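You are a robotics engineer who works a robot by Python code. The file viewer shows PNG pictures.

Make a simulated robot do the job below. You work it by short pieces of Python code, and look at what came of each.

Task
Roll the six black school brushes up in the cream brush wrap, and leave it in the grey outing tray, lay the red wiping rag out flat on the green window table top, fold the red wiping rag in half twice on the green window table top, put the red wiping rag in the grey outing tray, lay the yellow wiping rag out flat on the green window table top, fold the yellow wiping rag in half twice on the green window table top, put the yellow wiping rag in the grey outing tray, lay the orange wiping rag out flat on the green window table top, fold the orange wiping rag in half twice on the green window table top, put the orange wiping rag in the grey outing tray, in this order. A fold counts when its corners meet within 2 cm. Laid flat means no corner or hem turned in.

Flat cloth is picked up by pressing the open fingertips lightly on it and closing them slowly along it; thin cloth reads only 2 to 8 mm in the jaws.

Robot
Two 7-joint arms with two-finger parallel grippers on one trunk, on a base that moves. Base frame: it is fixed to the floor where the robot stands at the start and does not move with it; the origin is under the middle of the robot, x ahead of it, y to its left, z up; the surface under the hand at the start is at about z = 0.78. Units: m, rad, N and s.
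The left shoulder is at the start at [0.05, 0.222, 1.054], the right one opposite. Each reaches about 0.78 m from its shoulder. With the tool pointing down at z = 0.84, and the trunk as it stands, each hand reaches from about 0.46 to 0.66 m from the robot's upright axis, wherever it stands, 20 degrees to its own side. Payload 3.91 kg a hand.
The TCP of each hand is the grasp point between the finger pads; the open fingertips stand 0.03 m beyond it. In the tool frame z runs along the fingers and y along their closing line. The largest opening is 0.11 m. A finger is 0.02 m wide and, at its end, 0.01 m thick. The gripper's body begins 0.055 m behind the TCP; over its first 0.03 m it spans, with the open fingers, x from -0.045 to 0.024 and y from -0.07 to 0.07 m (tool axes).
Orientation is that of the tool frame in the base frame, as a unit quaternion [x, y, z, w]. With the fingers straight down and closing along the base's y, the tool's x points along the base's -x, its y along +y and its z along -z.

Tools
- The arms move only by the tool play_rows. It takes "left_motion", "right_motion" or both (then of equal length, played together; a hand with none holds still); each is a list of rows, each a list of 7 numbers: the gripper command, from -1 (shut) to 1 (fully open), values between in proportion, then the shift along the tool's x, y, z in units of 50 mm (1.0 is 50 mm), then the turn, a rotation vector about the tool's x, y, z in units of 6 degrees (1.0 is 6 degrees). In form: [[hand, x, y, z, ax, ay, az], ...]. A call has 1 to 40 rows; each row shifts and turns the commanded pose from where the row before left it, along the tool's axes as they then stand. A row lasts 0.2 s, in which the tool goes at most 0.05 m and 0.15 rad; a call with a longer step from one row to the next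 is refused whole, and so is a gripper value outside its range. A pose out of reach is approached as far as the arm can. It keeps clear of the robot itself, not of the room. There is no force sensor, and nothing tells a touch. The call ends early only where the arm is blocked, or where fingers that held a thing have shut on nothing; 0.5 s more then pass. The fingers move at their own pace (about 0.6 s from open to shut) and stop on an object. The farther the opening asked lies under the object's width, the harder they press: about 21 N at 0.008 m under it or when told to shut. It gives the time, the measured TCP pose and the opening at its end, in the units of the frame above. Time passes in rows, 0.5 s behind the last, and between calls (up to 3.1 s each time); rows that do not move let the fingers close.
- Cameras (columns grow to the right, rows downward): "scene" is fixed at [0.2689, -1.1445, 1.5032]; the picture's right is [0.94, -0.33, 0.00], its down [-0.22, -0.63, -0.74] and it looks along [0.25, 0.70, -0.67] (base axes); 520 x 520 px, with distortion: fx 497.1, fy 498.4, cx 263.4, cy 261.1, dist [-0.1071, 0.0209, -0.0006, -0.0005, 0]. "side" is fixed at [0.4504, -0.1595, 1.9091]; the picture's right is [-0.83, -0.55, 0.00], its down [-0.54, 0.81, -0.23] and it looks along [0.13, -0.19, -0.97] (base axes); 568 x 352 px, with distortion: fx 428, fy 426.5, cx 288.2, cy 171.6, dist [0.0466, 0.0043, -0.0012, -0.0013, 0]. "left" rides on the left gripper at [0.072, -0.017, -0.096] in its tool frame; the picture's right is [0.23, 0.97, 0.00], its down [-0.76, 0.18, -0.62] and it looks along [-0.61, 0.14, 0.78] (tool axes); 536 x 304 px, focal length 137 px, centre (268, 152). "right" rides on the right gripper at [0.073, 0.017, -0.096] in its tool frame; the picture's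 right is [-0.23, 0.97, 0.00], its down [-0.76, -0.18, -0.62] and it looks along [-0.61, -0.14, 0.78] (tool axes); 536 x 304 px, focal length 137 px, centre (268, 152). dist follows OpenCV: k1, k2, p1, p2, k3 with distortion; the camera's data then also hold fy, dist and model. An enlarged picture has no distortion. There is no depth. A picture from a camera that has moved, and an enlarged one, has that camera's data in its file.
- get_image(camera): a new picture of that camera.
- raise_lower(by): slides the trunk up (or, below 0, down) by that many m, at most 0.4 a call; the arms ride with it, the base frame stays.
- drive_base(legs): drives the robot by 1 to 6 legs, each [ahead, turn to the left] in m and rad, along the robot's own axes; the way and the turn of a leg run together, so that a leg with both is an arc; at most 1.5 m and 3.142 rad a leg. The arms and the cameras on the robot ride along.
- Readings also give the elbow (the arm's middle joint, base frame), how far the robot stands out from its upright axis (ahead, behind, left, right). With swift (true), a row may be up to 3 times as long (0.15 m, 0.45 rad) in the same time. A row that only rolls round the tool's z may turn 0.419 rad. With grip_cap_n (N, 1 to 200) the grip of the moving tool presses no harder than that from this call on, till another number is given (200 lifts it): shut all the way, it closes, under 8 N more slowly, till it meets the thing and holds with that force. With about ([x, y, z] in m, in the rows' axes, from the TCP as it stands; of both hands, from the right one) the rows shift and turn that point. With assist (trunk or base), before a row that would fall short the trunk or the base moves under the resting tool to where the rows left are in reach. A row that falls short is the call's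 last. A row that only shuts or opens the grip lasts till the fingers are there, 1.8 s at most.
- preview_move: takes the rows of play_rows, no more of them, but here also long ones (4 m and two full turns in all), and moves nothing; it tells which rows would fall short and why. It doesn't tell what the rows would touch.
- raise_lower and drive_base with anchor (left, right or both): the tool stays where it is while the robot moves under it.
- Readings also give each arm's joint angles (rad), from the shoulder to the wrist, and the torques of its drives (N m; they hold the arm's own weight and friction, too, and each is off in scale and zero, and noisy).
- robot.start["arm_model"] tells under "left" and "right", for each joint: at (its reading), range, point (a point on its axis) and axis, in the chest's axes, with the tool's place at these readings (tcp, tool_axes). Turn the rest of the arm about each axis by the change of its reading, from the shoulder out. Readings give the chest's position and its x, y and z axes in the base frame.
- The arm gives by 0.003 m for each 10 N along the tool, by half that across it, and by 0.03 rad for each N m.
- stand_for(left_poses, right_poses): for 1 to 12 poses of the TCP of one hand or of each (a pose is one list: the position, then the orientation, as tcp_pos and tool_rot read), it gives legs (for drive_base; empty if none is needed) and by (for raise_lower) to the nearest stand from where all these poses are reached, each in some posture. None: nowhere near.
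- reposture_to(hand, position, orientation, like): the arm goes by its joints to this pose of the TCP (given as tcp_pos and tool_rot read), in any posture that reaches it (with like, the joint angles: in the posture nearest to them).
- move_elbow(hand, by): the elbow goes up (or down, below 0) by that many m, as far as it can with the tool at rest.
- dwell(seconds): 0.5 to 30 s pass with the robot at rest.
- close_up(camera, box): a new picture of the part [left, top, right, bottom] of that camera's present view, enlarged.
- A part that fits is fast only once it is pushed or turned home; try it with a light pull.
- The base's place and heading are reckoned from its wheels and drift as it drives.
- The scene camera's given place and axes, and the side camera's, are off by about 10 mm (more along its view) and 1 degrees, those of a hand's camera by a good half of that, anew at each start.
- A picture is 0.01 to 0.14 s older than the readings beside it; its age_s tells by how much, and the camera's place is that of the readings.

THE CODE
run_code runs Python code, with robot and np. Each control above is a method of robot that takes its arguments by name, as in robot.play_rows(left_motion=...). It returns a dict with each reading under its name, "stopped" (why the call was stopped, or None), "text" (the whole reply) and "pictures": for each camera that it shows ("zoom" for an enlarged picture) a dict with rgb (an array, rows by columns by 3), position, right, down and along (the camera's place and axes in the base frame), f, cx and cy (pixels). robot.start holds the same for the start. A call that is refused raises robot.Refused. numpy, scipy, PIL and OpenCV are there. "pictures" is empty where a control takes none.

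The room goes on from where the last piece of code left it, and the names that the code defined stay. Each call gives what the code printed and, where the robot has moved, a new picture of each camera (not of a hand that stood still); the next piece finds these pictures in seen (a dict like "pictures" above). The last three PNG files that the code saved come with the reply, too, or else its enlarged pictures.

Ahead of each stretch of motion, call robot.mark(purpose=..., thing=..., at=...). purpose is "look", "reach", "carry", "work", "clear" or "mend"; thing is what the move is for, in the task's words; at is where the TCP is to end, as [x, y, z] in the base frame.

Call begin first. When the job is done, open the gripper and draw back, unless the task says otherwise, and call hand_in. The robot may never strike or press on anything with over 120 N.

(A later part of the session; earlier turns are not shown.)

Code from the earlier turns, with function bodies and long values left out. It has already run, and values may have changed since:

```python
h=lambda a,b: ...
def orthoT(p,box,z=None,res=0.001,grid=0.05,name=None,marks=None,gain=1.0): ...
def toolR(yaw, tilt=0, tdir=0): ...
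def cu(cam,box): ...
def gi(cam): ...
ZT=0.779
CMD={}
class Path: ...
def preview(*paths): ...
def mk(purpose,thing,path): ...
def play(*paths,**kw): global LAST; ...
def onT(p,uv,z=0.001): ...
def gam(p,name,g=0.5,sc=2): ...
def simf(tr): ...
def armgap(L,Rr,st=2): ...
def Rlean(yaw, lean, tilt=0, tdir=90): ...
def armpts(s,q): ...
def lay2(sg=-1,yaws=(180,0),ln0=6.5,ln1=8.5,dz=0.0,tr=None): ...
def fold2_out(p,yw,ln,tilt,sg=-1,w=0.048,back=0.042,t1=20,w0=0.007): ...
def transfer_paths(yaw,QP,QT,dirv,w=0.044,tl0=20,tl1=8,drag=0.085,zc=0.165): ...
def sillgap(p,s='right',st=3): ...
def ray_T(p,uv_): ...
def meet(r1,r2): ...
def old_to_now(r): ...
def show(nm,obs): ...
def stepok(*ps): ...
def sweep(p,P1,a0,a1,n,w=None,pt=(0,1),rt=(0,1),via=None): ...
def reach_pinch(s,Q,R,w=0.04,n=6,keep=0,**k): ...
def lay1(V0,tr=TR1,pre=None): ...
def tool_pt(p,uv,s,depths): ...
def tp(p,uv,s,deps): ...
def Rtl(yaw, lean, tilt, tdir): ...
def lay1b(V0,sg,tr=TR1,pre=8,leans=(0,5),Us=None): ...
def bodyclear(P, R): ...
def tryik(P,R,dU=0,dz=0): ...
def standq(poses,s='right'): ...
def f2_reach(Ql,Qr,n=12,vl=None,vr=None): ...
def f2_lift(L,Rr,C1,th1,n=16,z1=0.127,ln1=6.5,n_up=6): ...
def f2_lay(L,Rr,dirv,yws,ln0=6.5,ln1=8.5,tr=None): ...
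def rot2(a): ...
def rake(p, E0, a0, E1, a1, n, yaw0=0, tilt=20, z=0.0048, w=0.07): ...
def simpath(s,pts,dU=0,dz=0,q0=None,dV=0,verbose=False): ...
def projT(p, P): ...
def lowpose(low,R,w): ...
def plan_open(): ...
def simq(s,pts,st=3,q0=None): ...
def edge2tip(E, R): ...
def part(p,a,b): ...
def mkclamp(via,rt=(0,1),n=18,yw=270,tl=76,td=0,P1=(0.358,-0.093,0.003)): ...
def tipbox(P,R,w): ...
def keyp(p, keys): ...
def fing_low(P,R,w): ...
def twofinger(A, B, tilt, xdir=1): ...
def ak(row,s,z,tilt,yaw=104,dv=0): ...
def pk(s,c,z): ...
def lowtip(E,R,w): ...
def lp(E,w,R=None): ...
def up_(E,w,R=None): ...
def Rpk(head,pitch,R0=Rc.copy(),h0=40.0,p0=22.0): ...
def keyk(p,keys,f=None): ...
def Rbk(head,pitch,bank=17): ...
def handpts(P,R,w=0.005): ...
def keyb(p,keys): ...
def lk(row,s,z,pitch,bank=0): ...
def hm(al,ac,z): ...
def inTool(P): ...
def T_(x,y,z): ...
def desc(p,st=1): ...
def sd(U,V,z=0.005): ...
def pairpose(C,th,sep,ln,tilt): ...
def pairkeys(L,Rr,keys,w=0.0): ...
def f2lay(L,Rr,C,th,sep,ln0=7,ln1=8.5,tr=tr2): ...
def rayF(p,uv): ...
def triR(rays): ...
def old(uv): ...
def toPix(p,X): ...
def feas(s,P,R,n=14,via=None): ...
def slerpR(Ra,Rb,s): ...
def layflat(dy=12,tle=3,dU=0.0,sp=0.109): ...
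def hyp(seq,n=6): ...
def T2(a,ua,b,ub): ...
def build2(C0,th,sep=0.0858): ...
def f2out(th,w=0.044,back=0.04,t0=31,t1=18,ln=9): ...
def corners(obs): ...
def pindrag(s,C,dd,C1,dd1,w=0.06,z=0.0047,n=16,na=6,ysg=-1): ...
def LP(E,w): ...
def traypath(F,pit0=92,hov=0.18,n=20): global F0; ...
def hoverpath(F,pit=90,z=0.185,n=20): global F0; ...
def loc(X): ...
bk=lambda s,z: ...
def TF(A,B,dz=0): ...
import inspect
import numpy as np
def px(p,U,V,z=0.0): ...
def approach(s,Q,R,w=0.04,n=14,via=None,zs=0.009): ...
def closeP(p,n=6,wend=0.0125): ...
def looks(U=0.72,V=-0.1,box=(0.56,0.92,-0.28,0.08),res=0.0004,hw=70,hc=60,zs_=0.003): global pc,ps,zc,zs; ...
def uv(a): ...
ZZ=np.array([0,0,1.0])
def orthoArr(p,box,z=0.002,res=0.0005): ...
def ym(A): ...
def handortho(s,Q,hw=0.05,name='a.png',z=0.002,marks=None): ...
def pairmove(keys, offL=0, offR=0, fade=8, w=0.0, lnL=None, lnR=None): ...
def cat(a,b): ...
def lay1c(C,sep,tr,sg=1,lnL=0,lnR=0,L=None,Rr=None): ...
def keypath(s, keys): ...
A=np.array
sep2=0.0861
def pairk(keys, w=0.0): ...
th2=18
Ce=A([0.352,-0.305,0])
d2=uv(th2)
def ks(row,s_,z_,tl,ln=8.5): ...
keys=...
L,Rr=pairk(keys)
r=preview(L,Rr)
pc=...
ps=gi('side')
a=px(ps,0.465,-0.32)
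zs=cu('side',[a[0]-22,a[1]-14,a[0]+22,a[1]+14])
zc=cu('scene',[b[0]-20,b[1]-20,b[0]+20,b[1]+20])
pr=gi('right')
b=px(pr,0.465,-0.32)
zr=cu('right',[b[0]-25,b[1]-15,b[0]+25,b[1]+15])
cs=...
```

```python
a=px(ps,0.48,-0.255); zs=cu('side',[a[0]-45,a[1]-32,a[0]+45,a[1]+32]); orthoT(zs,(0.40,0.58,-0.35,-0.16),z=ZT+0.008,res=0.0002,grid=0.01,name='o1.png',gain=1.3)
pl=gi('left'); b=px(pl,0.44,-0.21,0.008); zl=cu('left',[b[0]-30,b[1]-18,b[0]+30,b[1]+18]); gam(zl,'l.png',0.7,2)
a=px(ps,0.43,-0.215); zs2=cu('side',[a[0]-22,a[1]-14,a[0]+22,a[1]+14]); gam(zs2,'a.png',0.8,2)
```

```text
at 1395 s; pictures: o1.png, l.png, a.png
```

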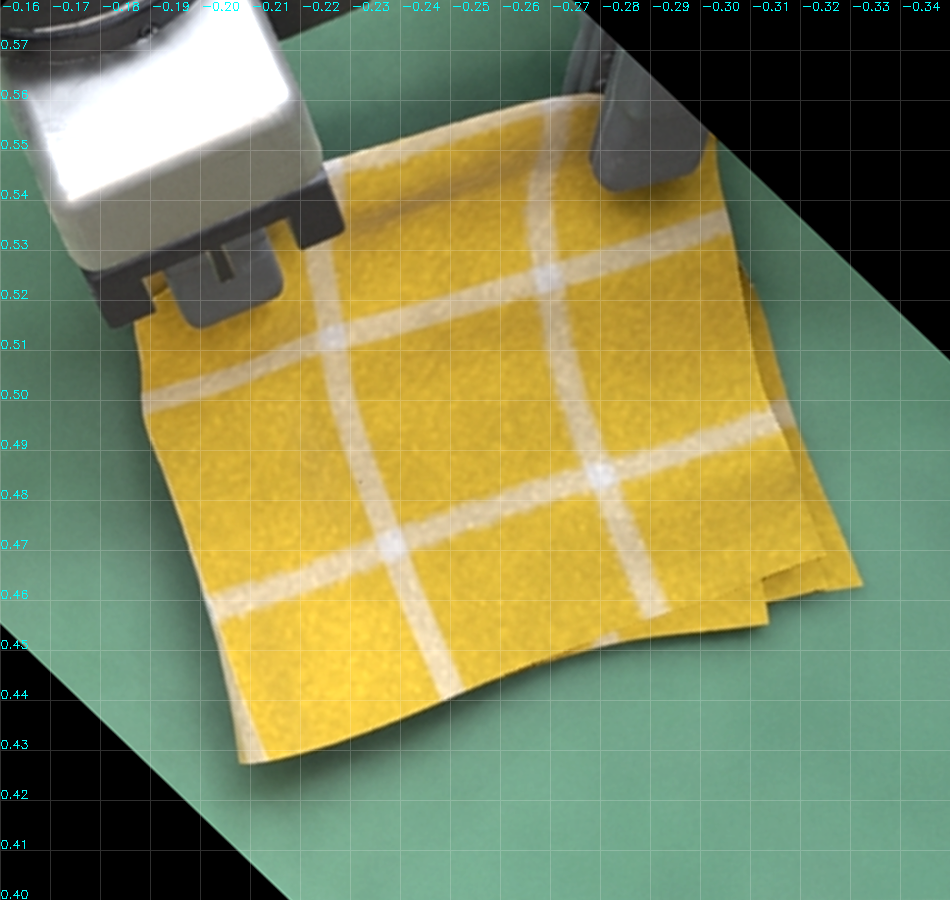

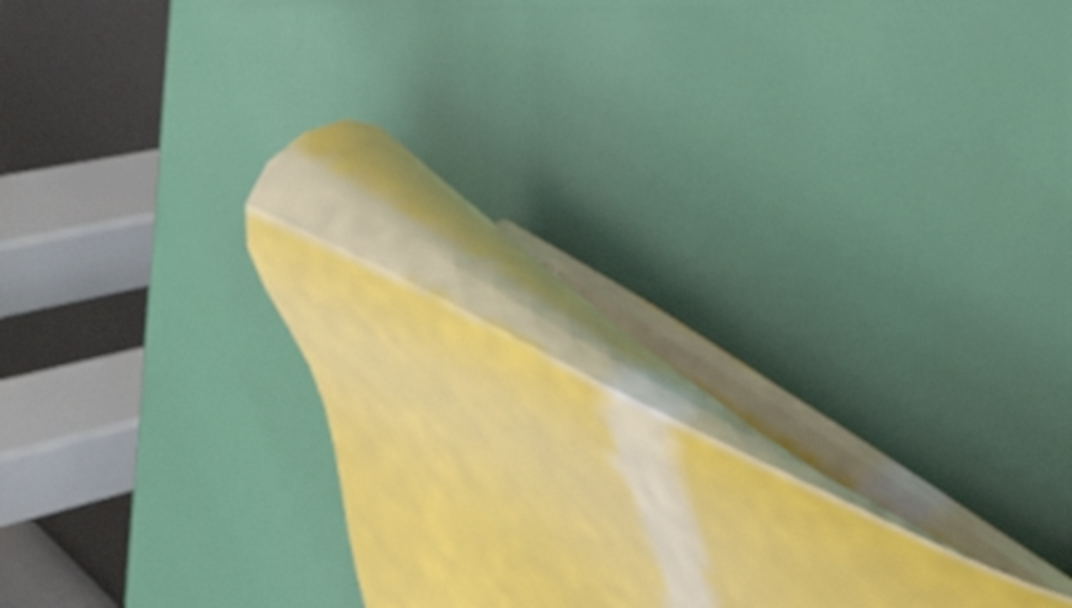

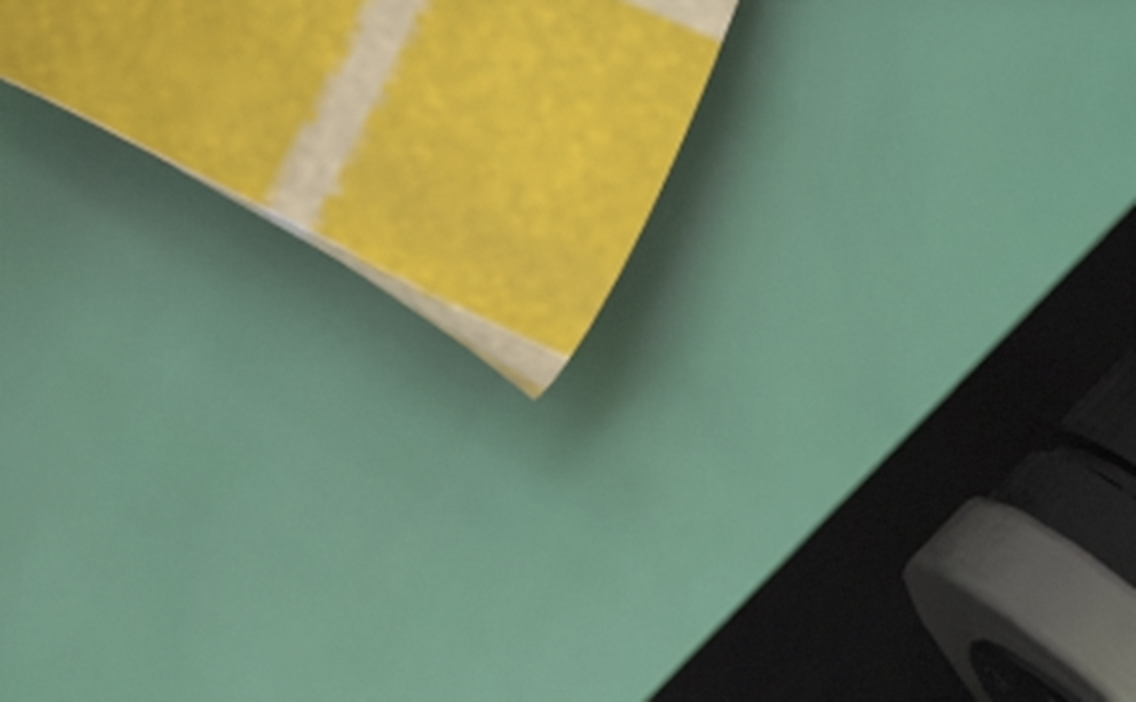

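```python
print(T2(zs2,(536,400),zl,(300,142)), T2(zs2,(570,356),zl,(247,205)))
for z_ in (0.002,0.005,0.008): print(onT(zl,h(503,222),z_))
```

```text
(array([ 0.4277, -0.2068,  0.0164]), 0.1) (array([ 0.428 , -0.2115,  0.0198]), 0.8)
[ 0.4315 -0.2122  0.002 ]
[ 0.4341 -0.2095  0.005 ]
[ 0.4367 -0.2068  0.008 ]
at 1395 s; pictures: none, as the robot has not moved
```

```python
L,Rr=f2out(th2); desc(L,3); armgap(L,Rr,3)
r=preview(L,Rr)
def cornerlook(U,V,z=0.004):
    global zs,zc,zr,ps,pc,pr
    ps=gi('side'); pc=gi('scene'); pr=gi('right')
    a=px(ps,U,V,z); zs=cu('side',[a[0]-22,a[1]-14,a[0]+22,a[1]+14]); gam(zs,'o1.png',0.8,2)
    b=px(pc,U,V,z); zc=cu('scene',[b[0]-20,b[1]-20,b[0]+20,b[1]+20]); gam(zc,'sc.png',0.8,2)
    b=px(pr,U,V,z); zr=cu('right',[b[0]-25,b[1]-15,b[0]+25,b[1]+15]); gam(zr,'r.png',0.8,2)
if 'short' not in r['text']:
    mk('clear','yellow wiping rag',L); print(play(L,Rr)); cornerlook(0.465,-0.32)
```

```text
0 [ 0.529 -0.202  0.013] tilt 32 tdir -145 x [-0.38  0.91 -0.13] w 0.0
3 [ 0.514 -0.207  0.023] tilt 32 tdir -145 x [-0.38  0.91 -0.13] w 0.044
6 [ 0.529 -0.202  0.031] tilt 27 tdir -142 x [-0.37  0.92 -0.14] w 0.044
9 [ 0.552 -0.195  0.043] tilt 20 tdir -135 x [-0.35  0.92 -0.15] w 0.044
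(0, 17, (0.1)) (3, 17, (0.09)) (6, 17, (0.11)) (9, 17, (0.12))
[ 1.72  0.38 -1.86  1.63  2.04 -1.2  -0.13] [ 1.61  0.41 -1.73  1.45 -1.19  1.57  2.3 ]
9 rows: every row is in reach
left tip [ 0.5513 -0.1953  0.0444] err mm [-0.6 -0.5  1.3] rot err [ 0.1 -0.2 -0. ] w 0.0434 q [ 1.74  0.38 -1.87  1.64  2.05 -1.2  -0.13] tq [12.33, 0.9, 5.78, -0.51]
right tip [ 0.5762 -0.2769  0.0441] err mm [-2.2 -0.2  1.1] rot err [0.2 0.1 0.2] w 0.044 q [ 1.62  0.42 -1.72  1.46 -1.18  1.58  2.3 ] tq [14.5, -0.18, 6.4, -0.07]
True
at 1397 s; pictures: scene, right, left, side, o1.png, sc.png, r.png
```

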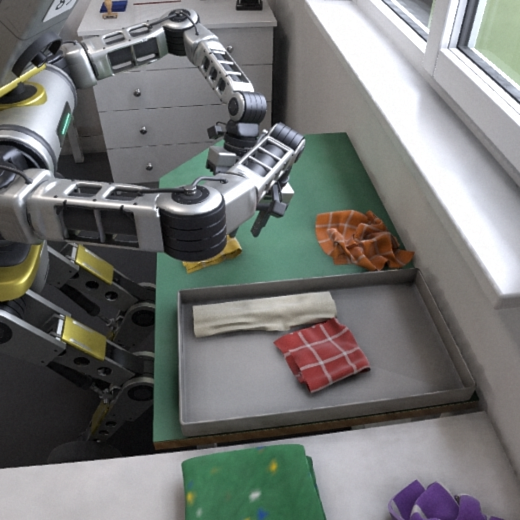

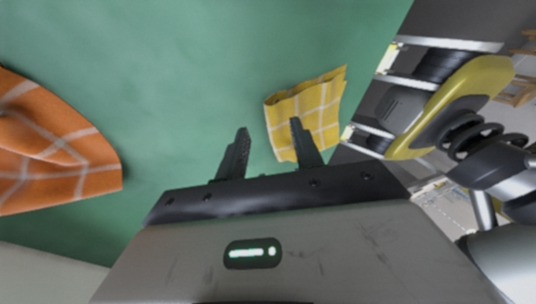

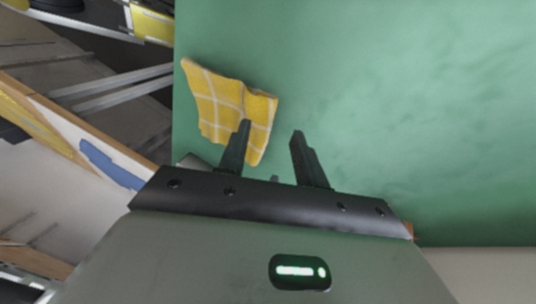

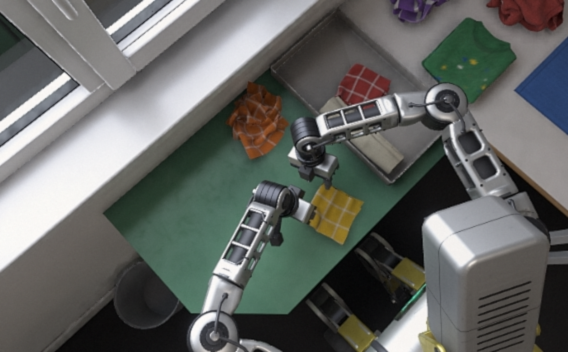

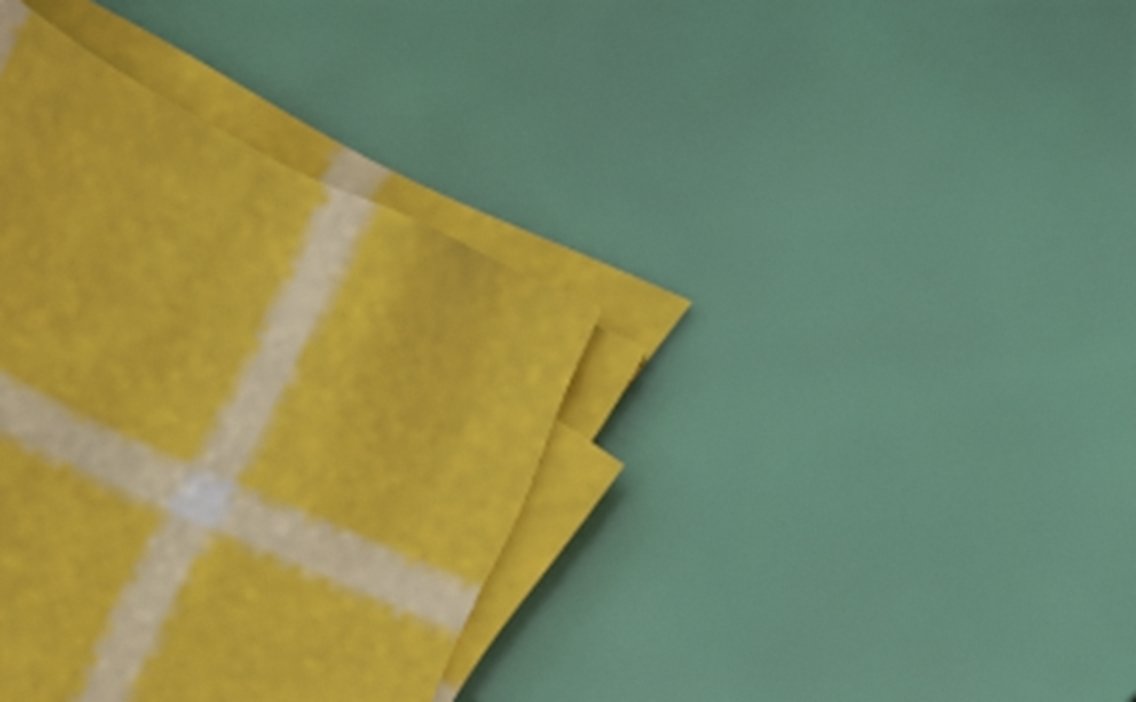

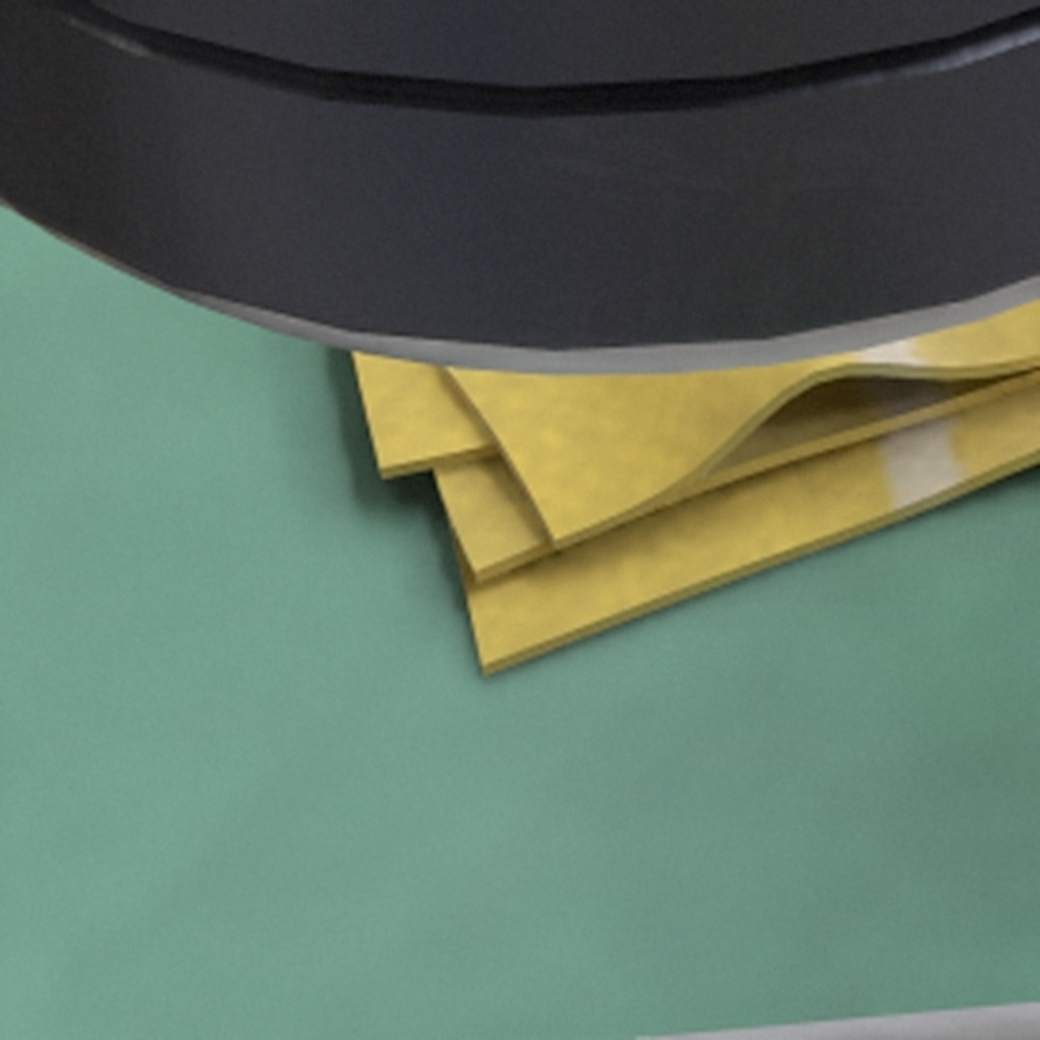

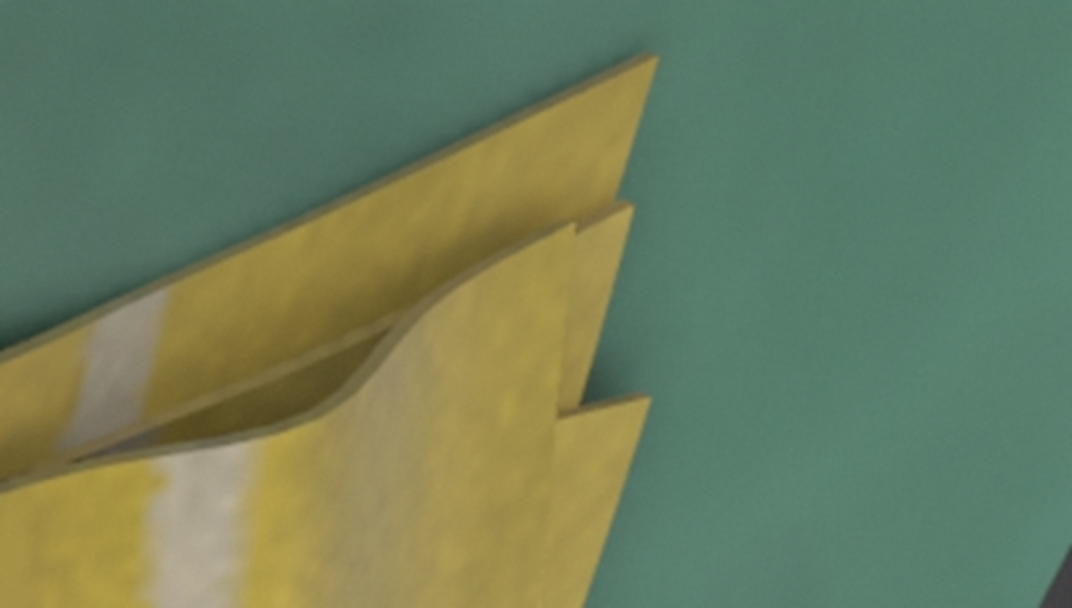

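```python
cs=corners({'ft':[(zs,(693,303)),(zc,(485,672)),(zr,(658,55))],'fb':[(zs,(650,352)),(zc,(478,578)),(zr,(633,203))],
 'nt':[(zs,(602,312)),(zc,(554,547)),(zr,(576,223))],'nb':[(zs,(624,466)),(zc,(382,475)),(zr,(650,395))]})
a=px(ps,0.48,-0.255); z3=cu('side',[a[0]-45,a[1]-32,a[0]+45,a[1]+32]); orthoT(z3,(0.40,0.58,-0.35,-0.16),z=ZT+0.005,res=0.0002,grid=0.01,name='o1.png',gain=1.3)
b=px(pr,0.50,-0.29,0.005); z4=cu('right',[b[0]-55,b[1]-35,b[0]+55,b[1]+35]); gam(z4,'r.png',0.8,2)
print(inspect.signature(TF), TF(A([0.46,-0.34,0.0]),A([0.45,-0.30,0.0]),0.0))
```

```text
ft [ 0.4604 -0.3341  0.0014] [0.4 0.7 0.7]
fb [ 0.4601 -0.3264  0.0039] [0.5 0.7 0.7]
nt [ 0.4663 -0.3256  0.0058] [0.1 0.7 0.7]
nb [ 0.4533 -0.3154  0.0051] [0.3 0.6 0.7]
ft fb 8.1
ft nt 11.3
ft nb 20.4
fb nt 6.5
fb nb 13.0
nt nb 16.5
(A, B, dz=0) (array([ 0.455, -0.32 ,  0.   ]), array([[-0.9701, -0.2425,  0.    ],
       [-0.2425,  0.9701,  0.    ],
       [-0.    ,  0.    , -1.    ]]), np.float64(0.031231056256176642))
at 1397 s; pictures: o1.png, r.png
```

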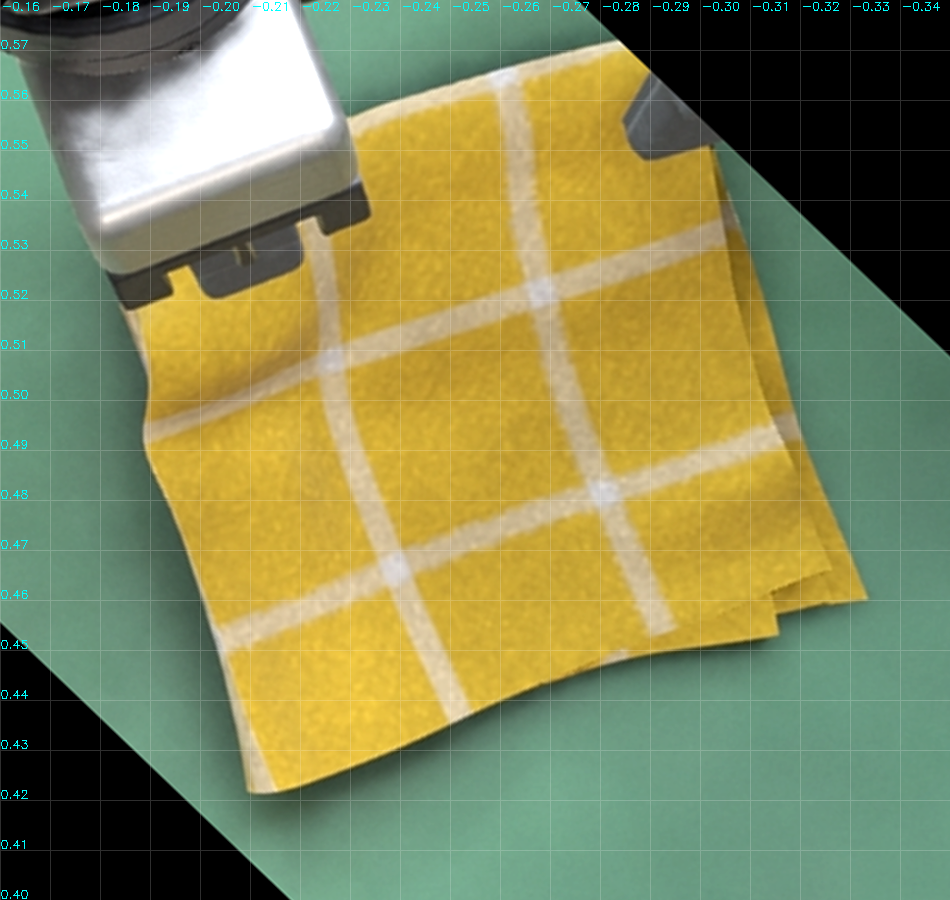

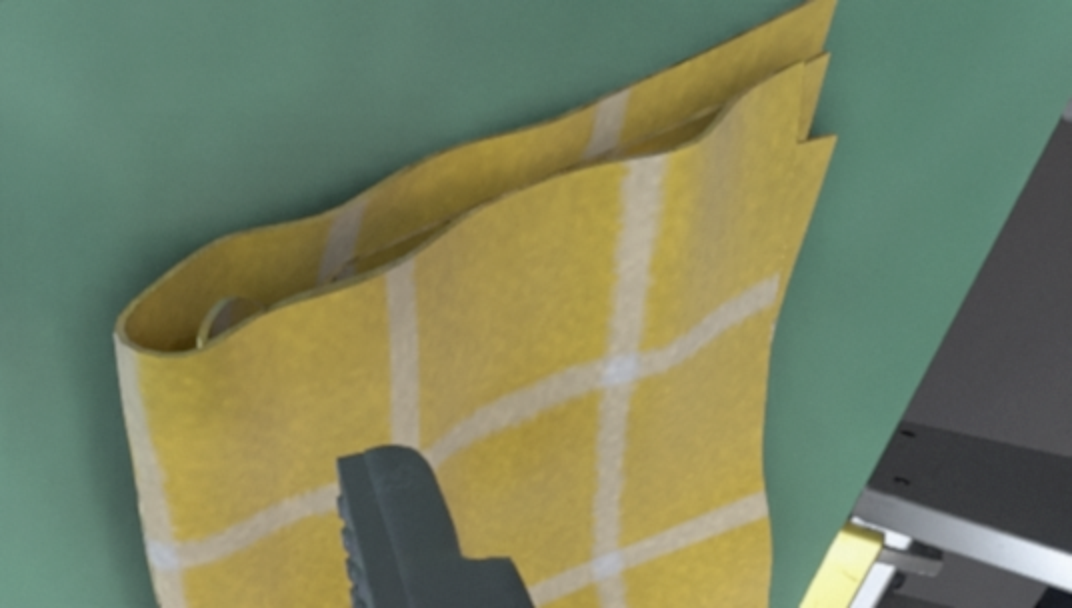

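```python
e_=uv(21); c_=uv(111); F=cs['ft']*A([1,1,0])
Pn=F+e_*(0.0047-0.01)+c_*0.0125; Rn=toolR(21); print(Pn)
Rr=keypath('right',[(4,A([0.565,-0.305,0.056]),Rlean(-50,5,12,198),0.038),(10,A([0.485,-0.325,0.042]),toolR(5),0.024),(14,Pn+A([0.002,0,0.015]),Rn,0.019)])
L=keypath('left',[(4,A([0.555,-0.145,0.065]),Rlean(112,6,12,198),0.042),(14,A([0.52,0.02,0.12]),toolR(125,8,-60),0.04)])
armgap(L,Rr,2); r=preview(L,Rr)
if 'short' not in r['text']:
    mk('reach','yellow wiping rag',Rr); print(play(L,Rr))
    pr=gi('right'); b=px(pr,0.458,-0.32,0.004); zr=cu('right',[b[0]-32,b[1]-20,b[0]+32,b[1]+20]); gam(zr,'r.png',0.8,2)
    pc=gi('scene'); b=px(pc,0.458,-0.32,0.004); zc=cu('scene',[b[0]-20,b[1]-20,b[0]+20,b[1]+20]); gam(zc,'sc.png',0.8,2)
```

```text
[ 0.4509 -0.3244  0.    ]
Traceback (most recent call last):
  File "code704", line 3, in <module>
    Rr=keypath('right',[(4,A([0.565,-0.305,0.056]),Rlean(-50,5,12,198),0.038),(10,A([0.485,-0.325,0.042]),toolR(5),0.024),(14,Pn+A([0.002,0,0.015]),Rn,0.019)])
  File "code687", line 10, in keypath
    p.add(v[:3],slerpR(ks[j-1][2],ks[j][2],t),float(v[3]))
                ~~~~~~^^^^^^^^^^^^^^^^^^^^^^^
  File "code599", line 3, in slerpR
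    return (Rn.from_matrix(Ra)*Rn.from_rotvec(s*(Rn.from_matrix(Ra).inv()*Rn.from_matrix(Rb)).as_rotvec())).as_matrix()
            ^^^^^^^^^^^^^^
AttributeError: 'numpy.ndarray' object has no attribute 'from_matrix'
at 1397 s; pictures: none, as the robot has not moved
```

```python
from scipy.spatial.transform import Rotation as Rn
import types,dis
mine={'A','B','C','E','F','d','m','n','k','z','a','b','c','o','p','st','lab','uv','px','sep','th0','keys','PC','Q','box','fb','ft','fn','ff','nt','nb','phi','ln','cs','ks','cat','approach','closeP','looks','ZZ','o_','a_','e_','c_','Ry','Bm','mm','m2','ym','Uc','V0','d2','th2','sep2','Ce','Cc','k0','QL','QR','RL_','RR_','keypath','pairk','pairmove','lay1c','handortho','cornerlook','sv','La','Ra','L1','R1','tl','th_','bl','br','Ql','Qr','i','s_','aa','w','yw','ln_','z_','n_','p_','Pn','z2','z3','z4','zs','zc','zl','zr','P','R','orthoArr'}
def gl(code):
    s={i.argval for i in dis.get_instructions(code) if i.opname=='LOAD_GLOBAL'}
    for c0 in code.co_consts:
        if isinstance(c0,types.CodeType): s|=gl(c0)
    return s
for nm,f_ in list(globals().items()):
    fs=[f_] if isinstance(f_,types.FunctionType) else ([x for x in vars(f_).values() if isinstance(x,types.FunctionType)] if isinstance(f_,type) and nm=='Path' else [])
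    for g_ in fs:
        fnm=g_.__code__.co_filename
        if fnm.startswith('code') and int(fnm[4:])<664:
            u=gl(g_.__code__)&mine
            if u: print(nm,fnm,u)
```

```text
hv code30 {'sv'}
score code140 {'C'}
score2 code142 {'C'}
fs code151 {'d'}
fold_back code180 {'tl'}
old_to_now code228 {'Pn'}
show code230 {'Pn'}
hm code493 {'e_'}
pairkeys code565 {'PC'}
bk code652 {'P'}
at 1397 s; pictures: none, as the robot has not moved
```

```python
Rq=toolR(21)
Rr=keypath('right',[(4,A([0.565,-0.305,0.056]),Rlean(-50,5,12,198),0.038),(10,A([0.485,-0.325,0.042]),toolR(5),0.024),(14,Pn+A([0.002,0,0.015]),Rq,0.019)])
L=keypath('left',[(4,A([0.555,-0.145,0.065]),Rlean(112,6,12,198),0.042),(14,A([0.52,0.02,0.12]),toolR(125,8,-60),0.04)])
armgap(L,Rr,2); r=preview(L,Rr)
if 'short' not in r['text']:
    mk('reach','yellow wiping rag',Rr); print(play(L,Rr))
    pr=gi('right'); b=px(pr,0.458,-0.32,0.004); zr=cu('right',[b[0]-32,b[1]-20,b[0]+32,b[1]+20]); gam(zr,'r.png',0.8,2)
    pc=gi('scene'); b=px(pc,0.458,-0.32,0.004); zc=cu('scene',[b[0]-20,b[1]-20,b[0]+20,b[1]+20]); gam(zc,'sc.png',0.8,2)
```

```text
(0, 17, (0.14)) (2, 45, (0.14)) (4, 75, (0.16)) (6, 90, (0.17)) (8, 125, (0.18)) (10, 165, (0.19)) (12, 197, (0.2)) (14, 236, (0.21))
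[ 2.14  1.11 -1.99  2.18  1.84 -1.38  0.04] [ 1.6   0.74 -1.77  2.33 -1.68  1.43  1.24]
14 rows: every row is in reach
Traceback (most recent call last):
  File "code706", line 6, in <module>
    mk('reach','yellow wiping rag',Rr); print(play(L,Rr))
                                              ~~~~^^^^^^
  File "code31", line 6, in play
    LAST=robot.play_rows(**{p.s+'_motion':rows(p.pts[i:i+41]) for p in paths},**kw)
Refused: row 5 steps farther than a row can; nothing moved
at 1397 s; pictures: scene, side
```

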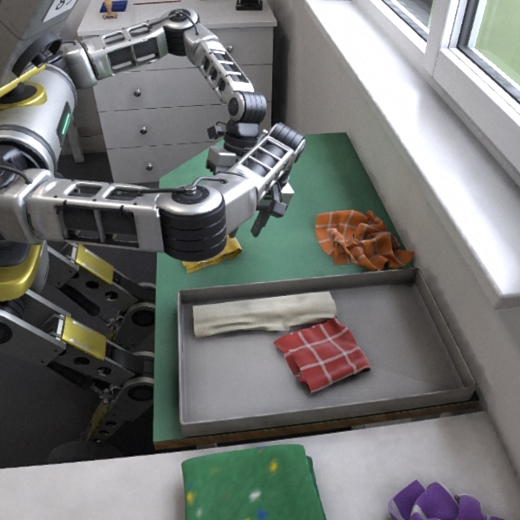

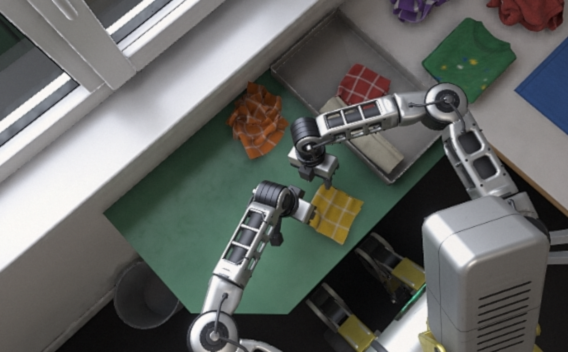

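```python
Rr=keypath('right',[(4,A([0.565,-0.305,0.056]),Rlean(-47,5,12,198),0.038),(11,A([0.485,-0.325,0.042]),toolR(-2),0.024),(15,Pn+A([0.002,0,0.015]),Rq,0.019)])
L=keypath('left',[(4,A([0.555,-0.145,0.065]),Rlean(112,6,12,198),0.042),(15,A([0.52,0.02,0.12]),toolR(125,8,-60),0.04)])
print(stepok(Rr),stepok(L)); r=preview(L,Rr)
if 'short' not in r['text']:
    mk('reach','yellow wiping rag',Rr); print(play(L,Rr))
    pr=gi('right'); b=px(pr,0.458,-0.32,0.004); zr=cu('right',[b[0]-32,b[1]-20,b[0]+32,b[1]+20]); gam(zr,'r.png',0.8,2)
    pc=gi('scene'); b=px(pc,0.458,-0.32,0.004); zc=cu('scene',[b[0]-20,b[1]-20,b[0]+20,b[1]+20]); gam(zc,'sc.png',0.8,2)
```

```text
max step 0.119 0.015
max step 0.034 0.018
True True
15 rows: every row is in reach
left tip [0.519  0.0193 0.1214] err mm [-1.  -0.7  1.4] rot err [ 0. -0.  0.] w 0.0406 q [ 2.13  1.12 -1.97  2.18  1.83 -1.38  0.05] tq [7.57, -3.29, 4.9, -1.52]
right tip [ 0.4507 -0.3245  0.0152] err mm [-2.2 -0.1  0.2] rot err [0.1 0.  0.3] w 0.018 q [ 1.6   0.74 -1.76  2.34 -1.68  1.43  1.24] tq [10.31, 0.67, 5.19, 0.84]
True
at 1401 s; pictures: scene, right, left, side, r.png, sc.png
```

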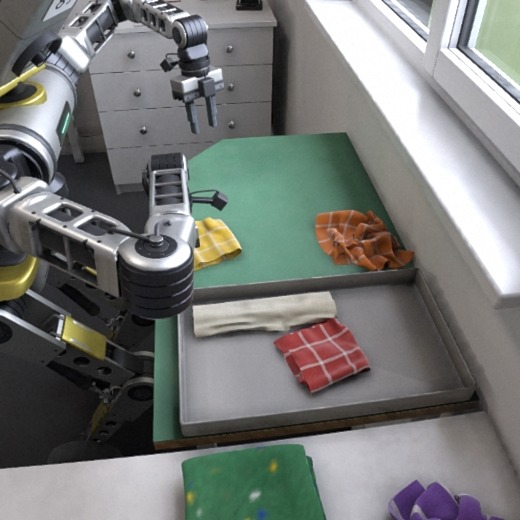

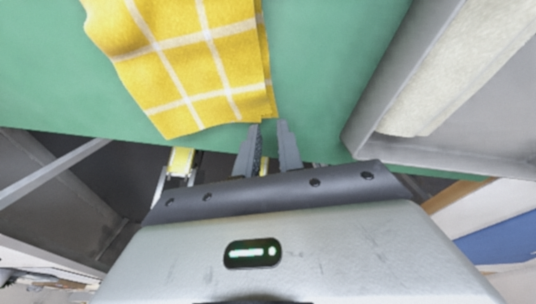

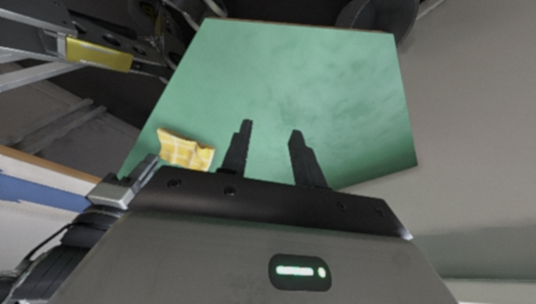

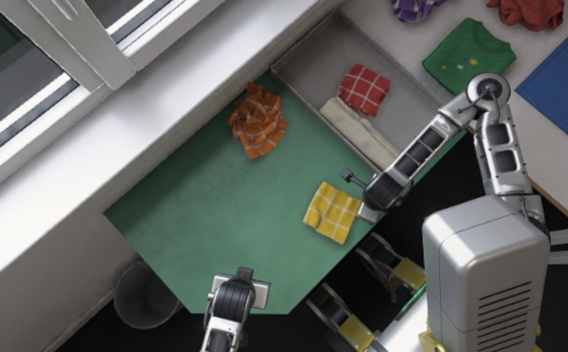

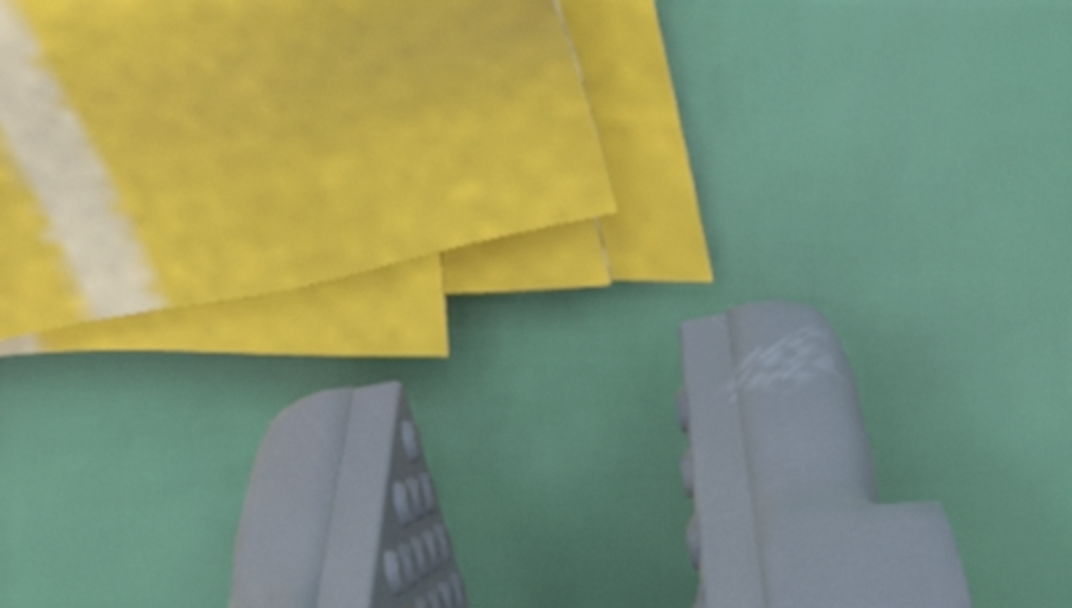

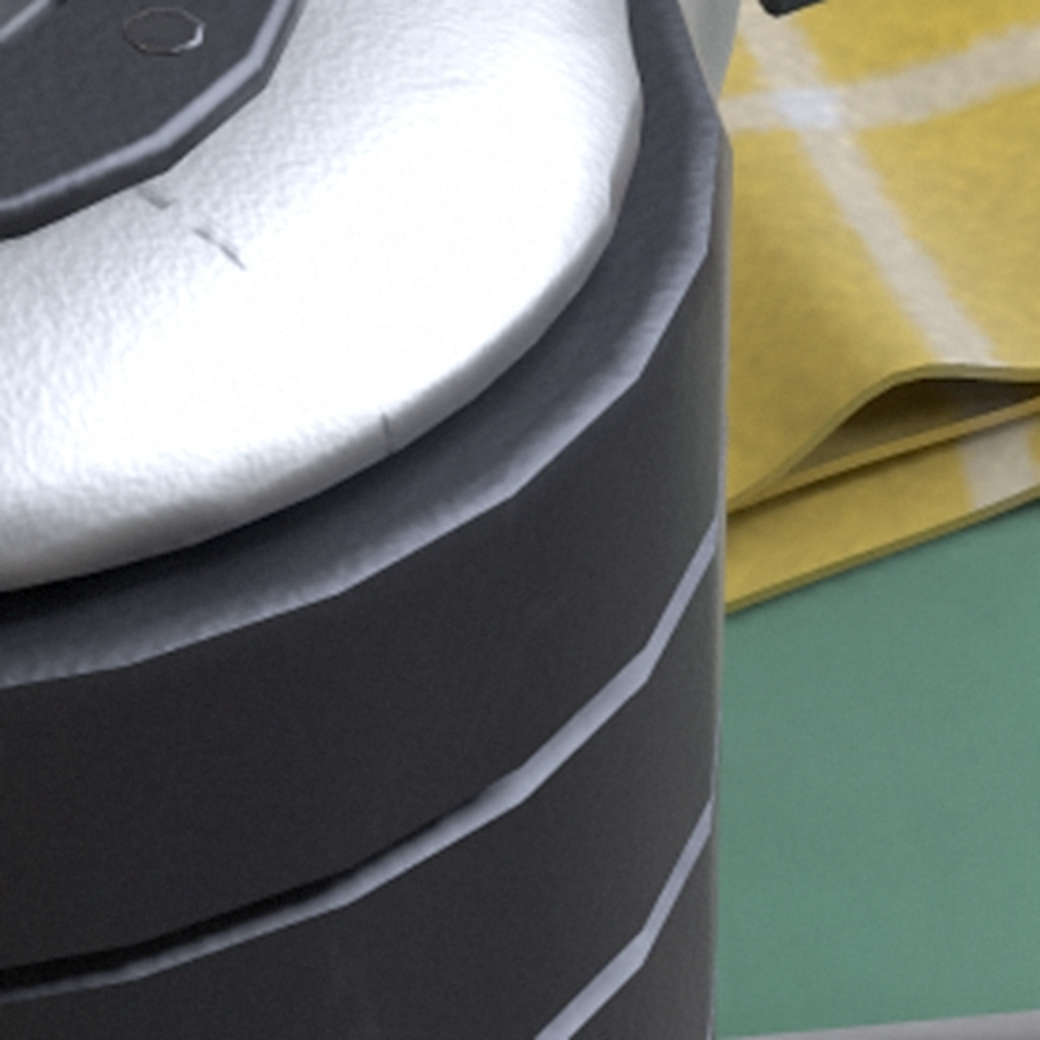

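```python
def ec(P): 
    v=np.array(P)-F; return np.round([v@e_*1000,v@c_*1000],1)
for n_,b,z_ in [('ft',(712,282),0.0014),('fb',(610,286),0.0039),('nt',(616,212),0.0058),('nb',(448,357),0.0051),('fb edge',(447,294),0.0039),('nb edge',(200,353),0.0051),
                ('B in',(399,382),0.0152),('B pad',(352,388),0.0152),('A in',(682,323),0.0152),('A pad',(730,313),0.0152),('B in',(399,382),0.0142),('A in',(682,323),0.0142)]:
    print(n_,ec(onT(zr,h(*b),z_)))
```

```text
ft [0.1 1.1]
fb [2.5 8.4]
nt [8.8 6.7]
nb [ 0.1 21.2]
fb edge [ 4.5 20.2]
nb edge [ 4.4 39.1]
B in [ 3.8 23.3]
B pad [ 4.1 26.6]
A in [3.9 3.2]
A pad [ 3.9 -0.1]
B in [ 3.3 23.5]
A in [3.4 3.2]
at 1401 s; pictures: none, as the robot has not moved
```

```python
P1=Pn+A([0.002,0,0])+e_*0.0007
Rr=Path('right').add(P1+ZZ*0.009,Rq,0.019).add(P1+ZZ*0.0045,Rq,0.019).add(P1+ZZ*0.0016,Rq,0.019).add(P1+ZZ*0.0016,Rq,0.019)
Rr.add(P1+ZZ*0.0016-c_*0.0013-e_*0.0004,Rq,0.0157).add(P1+ZZ*0.0016-c_*0.0026-e_*0.0008,Rq,0.0124).add(P1+ZZ*0.0016-c_*0.0026-e_*0.0008,Rq,0.0124)
mk('work','yellow wiping rag',Rr); print(play(Rr))
pr=gi('right'); b=px(pr,0.458,-0.32,0.004); zr=cu('right',[b[0]-32,b[1]-20,b[0]+32,b[1]+20]); gam(zr,'r.png',0.8,2)
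```

```text
right tip [ 0.4515 -0.3266  0.0036] err mm [-2.3  0.2  2. ] rot err [ 0.5 -0.2  0.2] w 0.0124 q [ 1.57  0.75 -1.78  2.34 -1.73  1.41  1.24] tq [8.94, 0.8, 4.24, 1.37]
True
at 1402 s; pictures: scene, right, side, r.png
```

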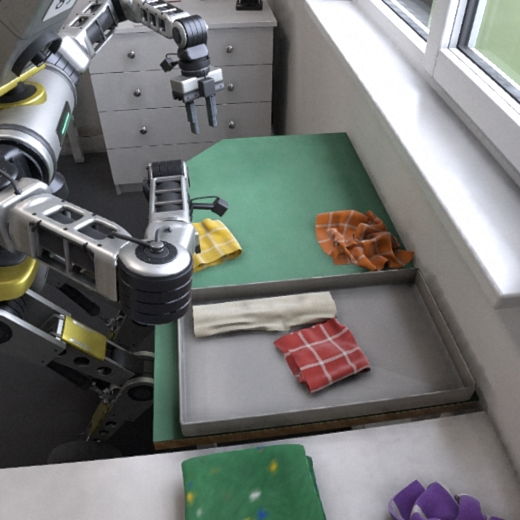

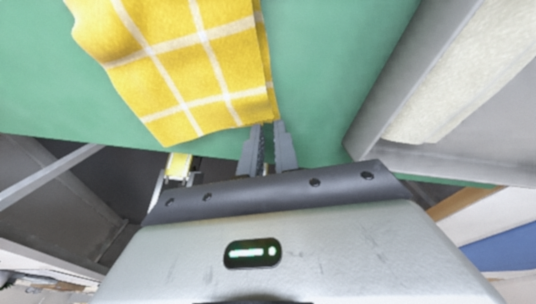

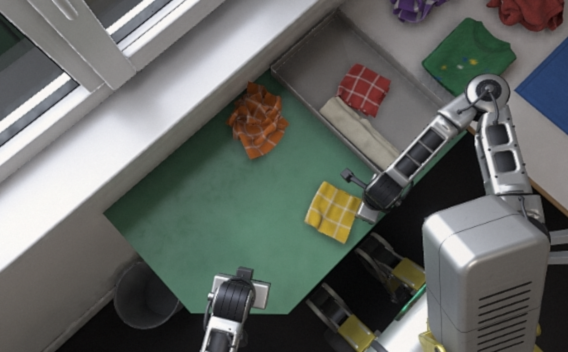

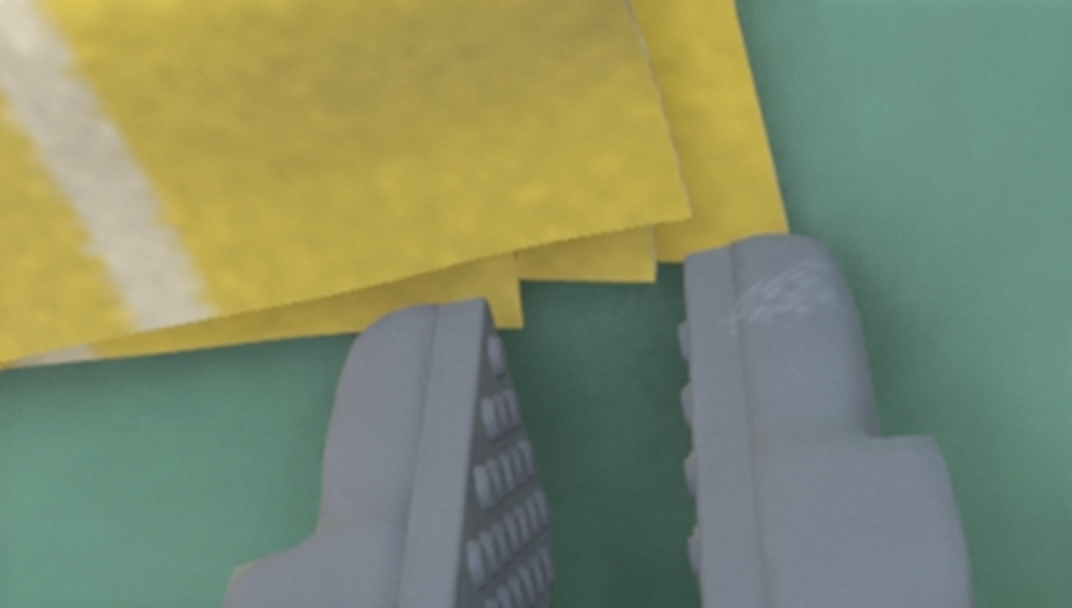

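```python
for n_,b,z_ in [('ft',(795,262),0.0014),('fb',(656,281),0.0035),('nt',(691,217),0.0058),('nb',(523,328),0.002),('fb edge',(520,279),0.0035),
                ('B in',(485,299),0.0030),('A in',(686,255),0.0030)]:
    print(n_,ec(onT(zr,h(*b),z_)))
pl=gi('left'); b=px(pl,0.452,-0.325,0.004); zl=cu('left',[b[0]-14,b[1]-9,b[0]+14,b[1]+9]); gam(zl,'l.png',0.8,2)
```

```text
ft [ 0.6 -3.4]
fb [2.3 6.2]
nt [7.4 2.7]
nb [-0.  16.3]
fb edge [ 4.4 15.4]
B in [ 3.2 18.2]
A in [3.5 3.8]
at 1402 s; pictures: l.png
```

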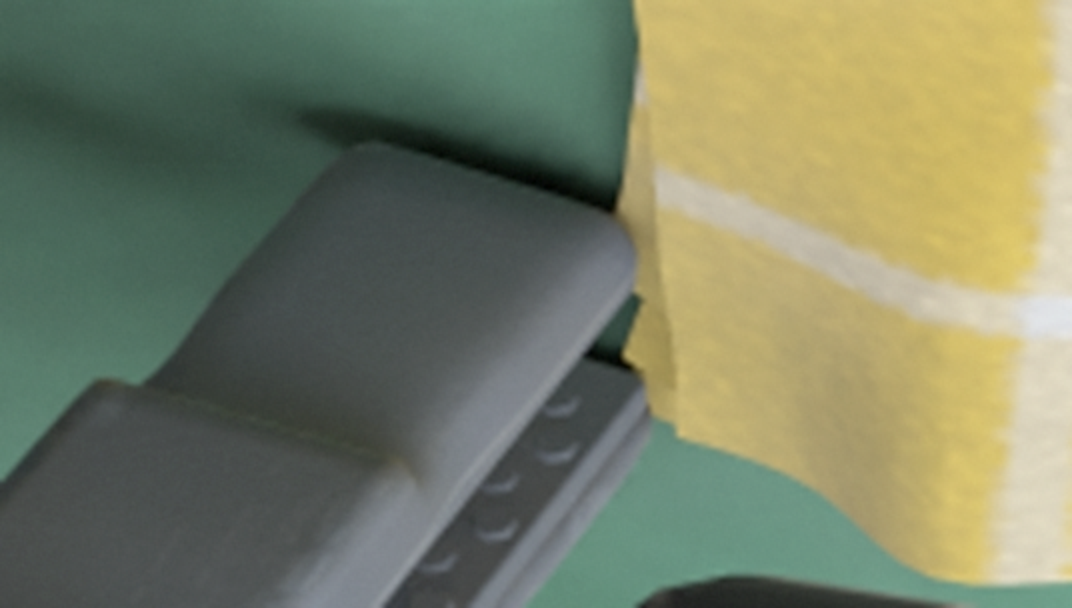

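```python
P2=CMD['right'][0]*A([1,1,0])+e_*0.0004; Rt=toolR(21,3.0,111)
Rr=Path('right').add(P2+ZZ*0.006,Rq,0.0124).add(P2+ZZ*0.008,Rt,0.0188).add(P2+ZZ*0.007,Rt,0.0188).add(P2+ZZ*0.004,Rt,0.0188).add(P2+ZZ*0.001,Rt,0.0188).add(P2+ZZ*0.001,Rt,0.0188)
Rr.add(P2+ZZ*0.001-e_*0.0003,Rt,0.0156).add(P2+ZZ*0.001-e_*0.0006,Rt,0.0124).add(P2+ZZ*0.001-e_*0.0006,Rt,0.0124)
mk('mend','yellow wiping rag',Rr); print(play(Rr))
pr=gi('right'); b=px(pr,0.458,-0.32,0.004); zr=cu('right',[b[0]-32,b[1]-20,b[0]+32,b[1]+20]); gam(zr,'r.png',0.8,2)
```

```text
right tip [ 0.4517 -0.3267  0.0032] err mm [-1.9  0.2  2.2] rot err [ 0.3 -0.2  0.2] w 0.0124 q [ 1.55  0.79 -1.77  2.34 -1.71  1.37  1.19] tq [8.11, 0.82, 3.68, 1.0]
True
at 1405 s; pictures: scene, side, r.png
```

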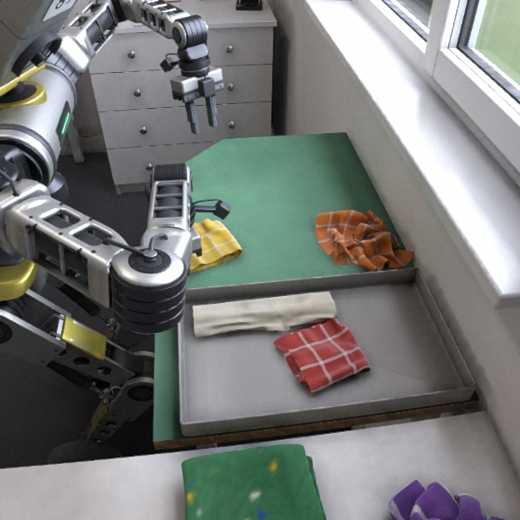

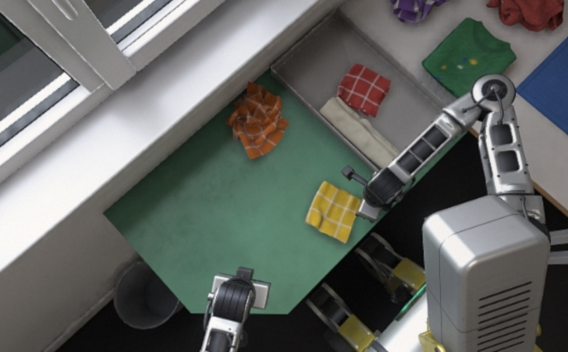

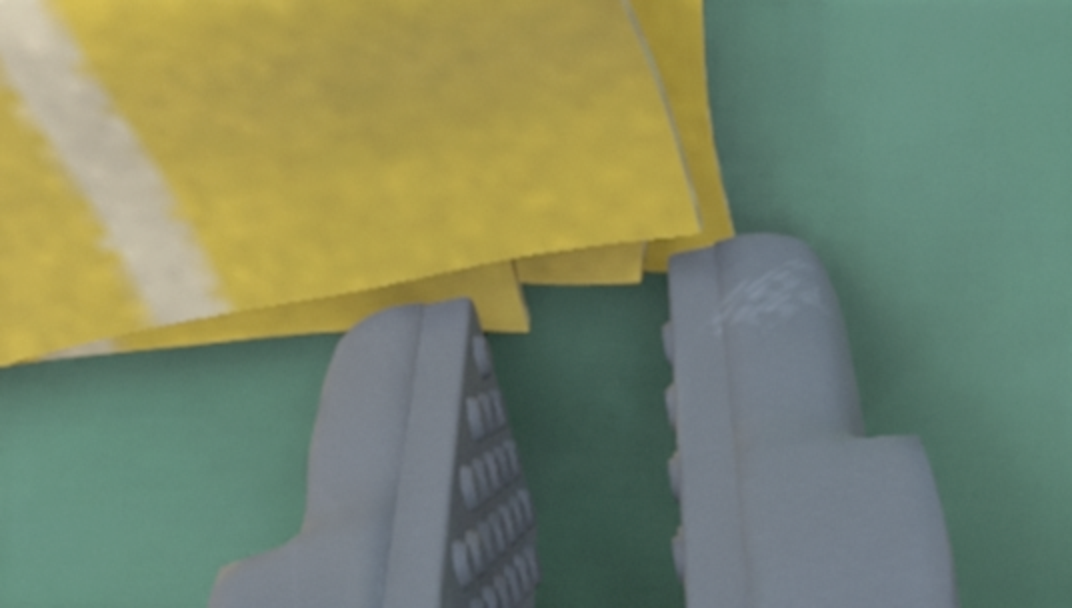

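```python
P3=CMD['right'][0]*A([1,1,0])
Rr=Path('right').add(P3+ZZ*0.006,Rt,0.0124).add(P3+ZZ*0.016,toolR(20,2,111),0.016).add(P3+ZZ*0.028+A([0.001,0.004,0]),toolR(17,1,111),0.026).add(P3+ZZ*0.036+A([0.002,0.008,0]),toolR(14),0.036)
mk('clear','yellow wiping rag',Rr); print(play(Rr))
pr=gi('right'); b=px(pr,0.458,-0.322,0.004); zr=cu('right',[b[0]-28,b[1]-17,b[0]+28,b[1]+17]); gam(zr,'r.png',0.8,2)
pl=gi('left'); b=px(pl,0.458,-0.322,0.004); zl=cu('left',[b[0]-14,b[1]-9,b[0]+14,b[1]+9]); gam(zl,'l.png',0.8,2)
orthoT(pr,(0.40,0.60,-0.36,-0.16),z=ZT+0.005,res=0.0003,grid=0.01,name='o1.png')
```

```text
right tip [ 0.4534 -0.3191  0.037 ] err mm [-2.2 -0.2  1. ] rot err [ 0.1 -0.1  0.4] w 0.0357 q [ 1.66  0.72 -1.73  2.34 -1.6   1.45  1.37] tq [10.31, -0.31, 5.28, 0.73]
True
at 1406 s; pictures: scene, right, side, r.png, l.png, o1.png
```

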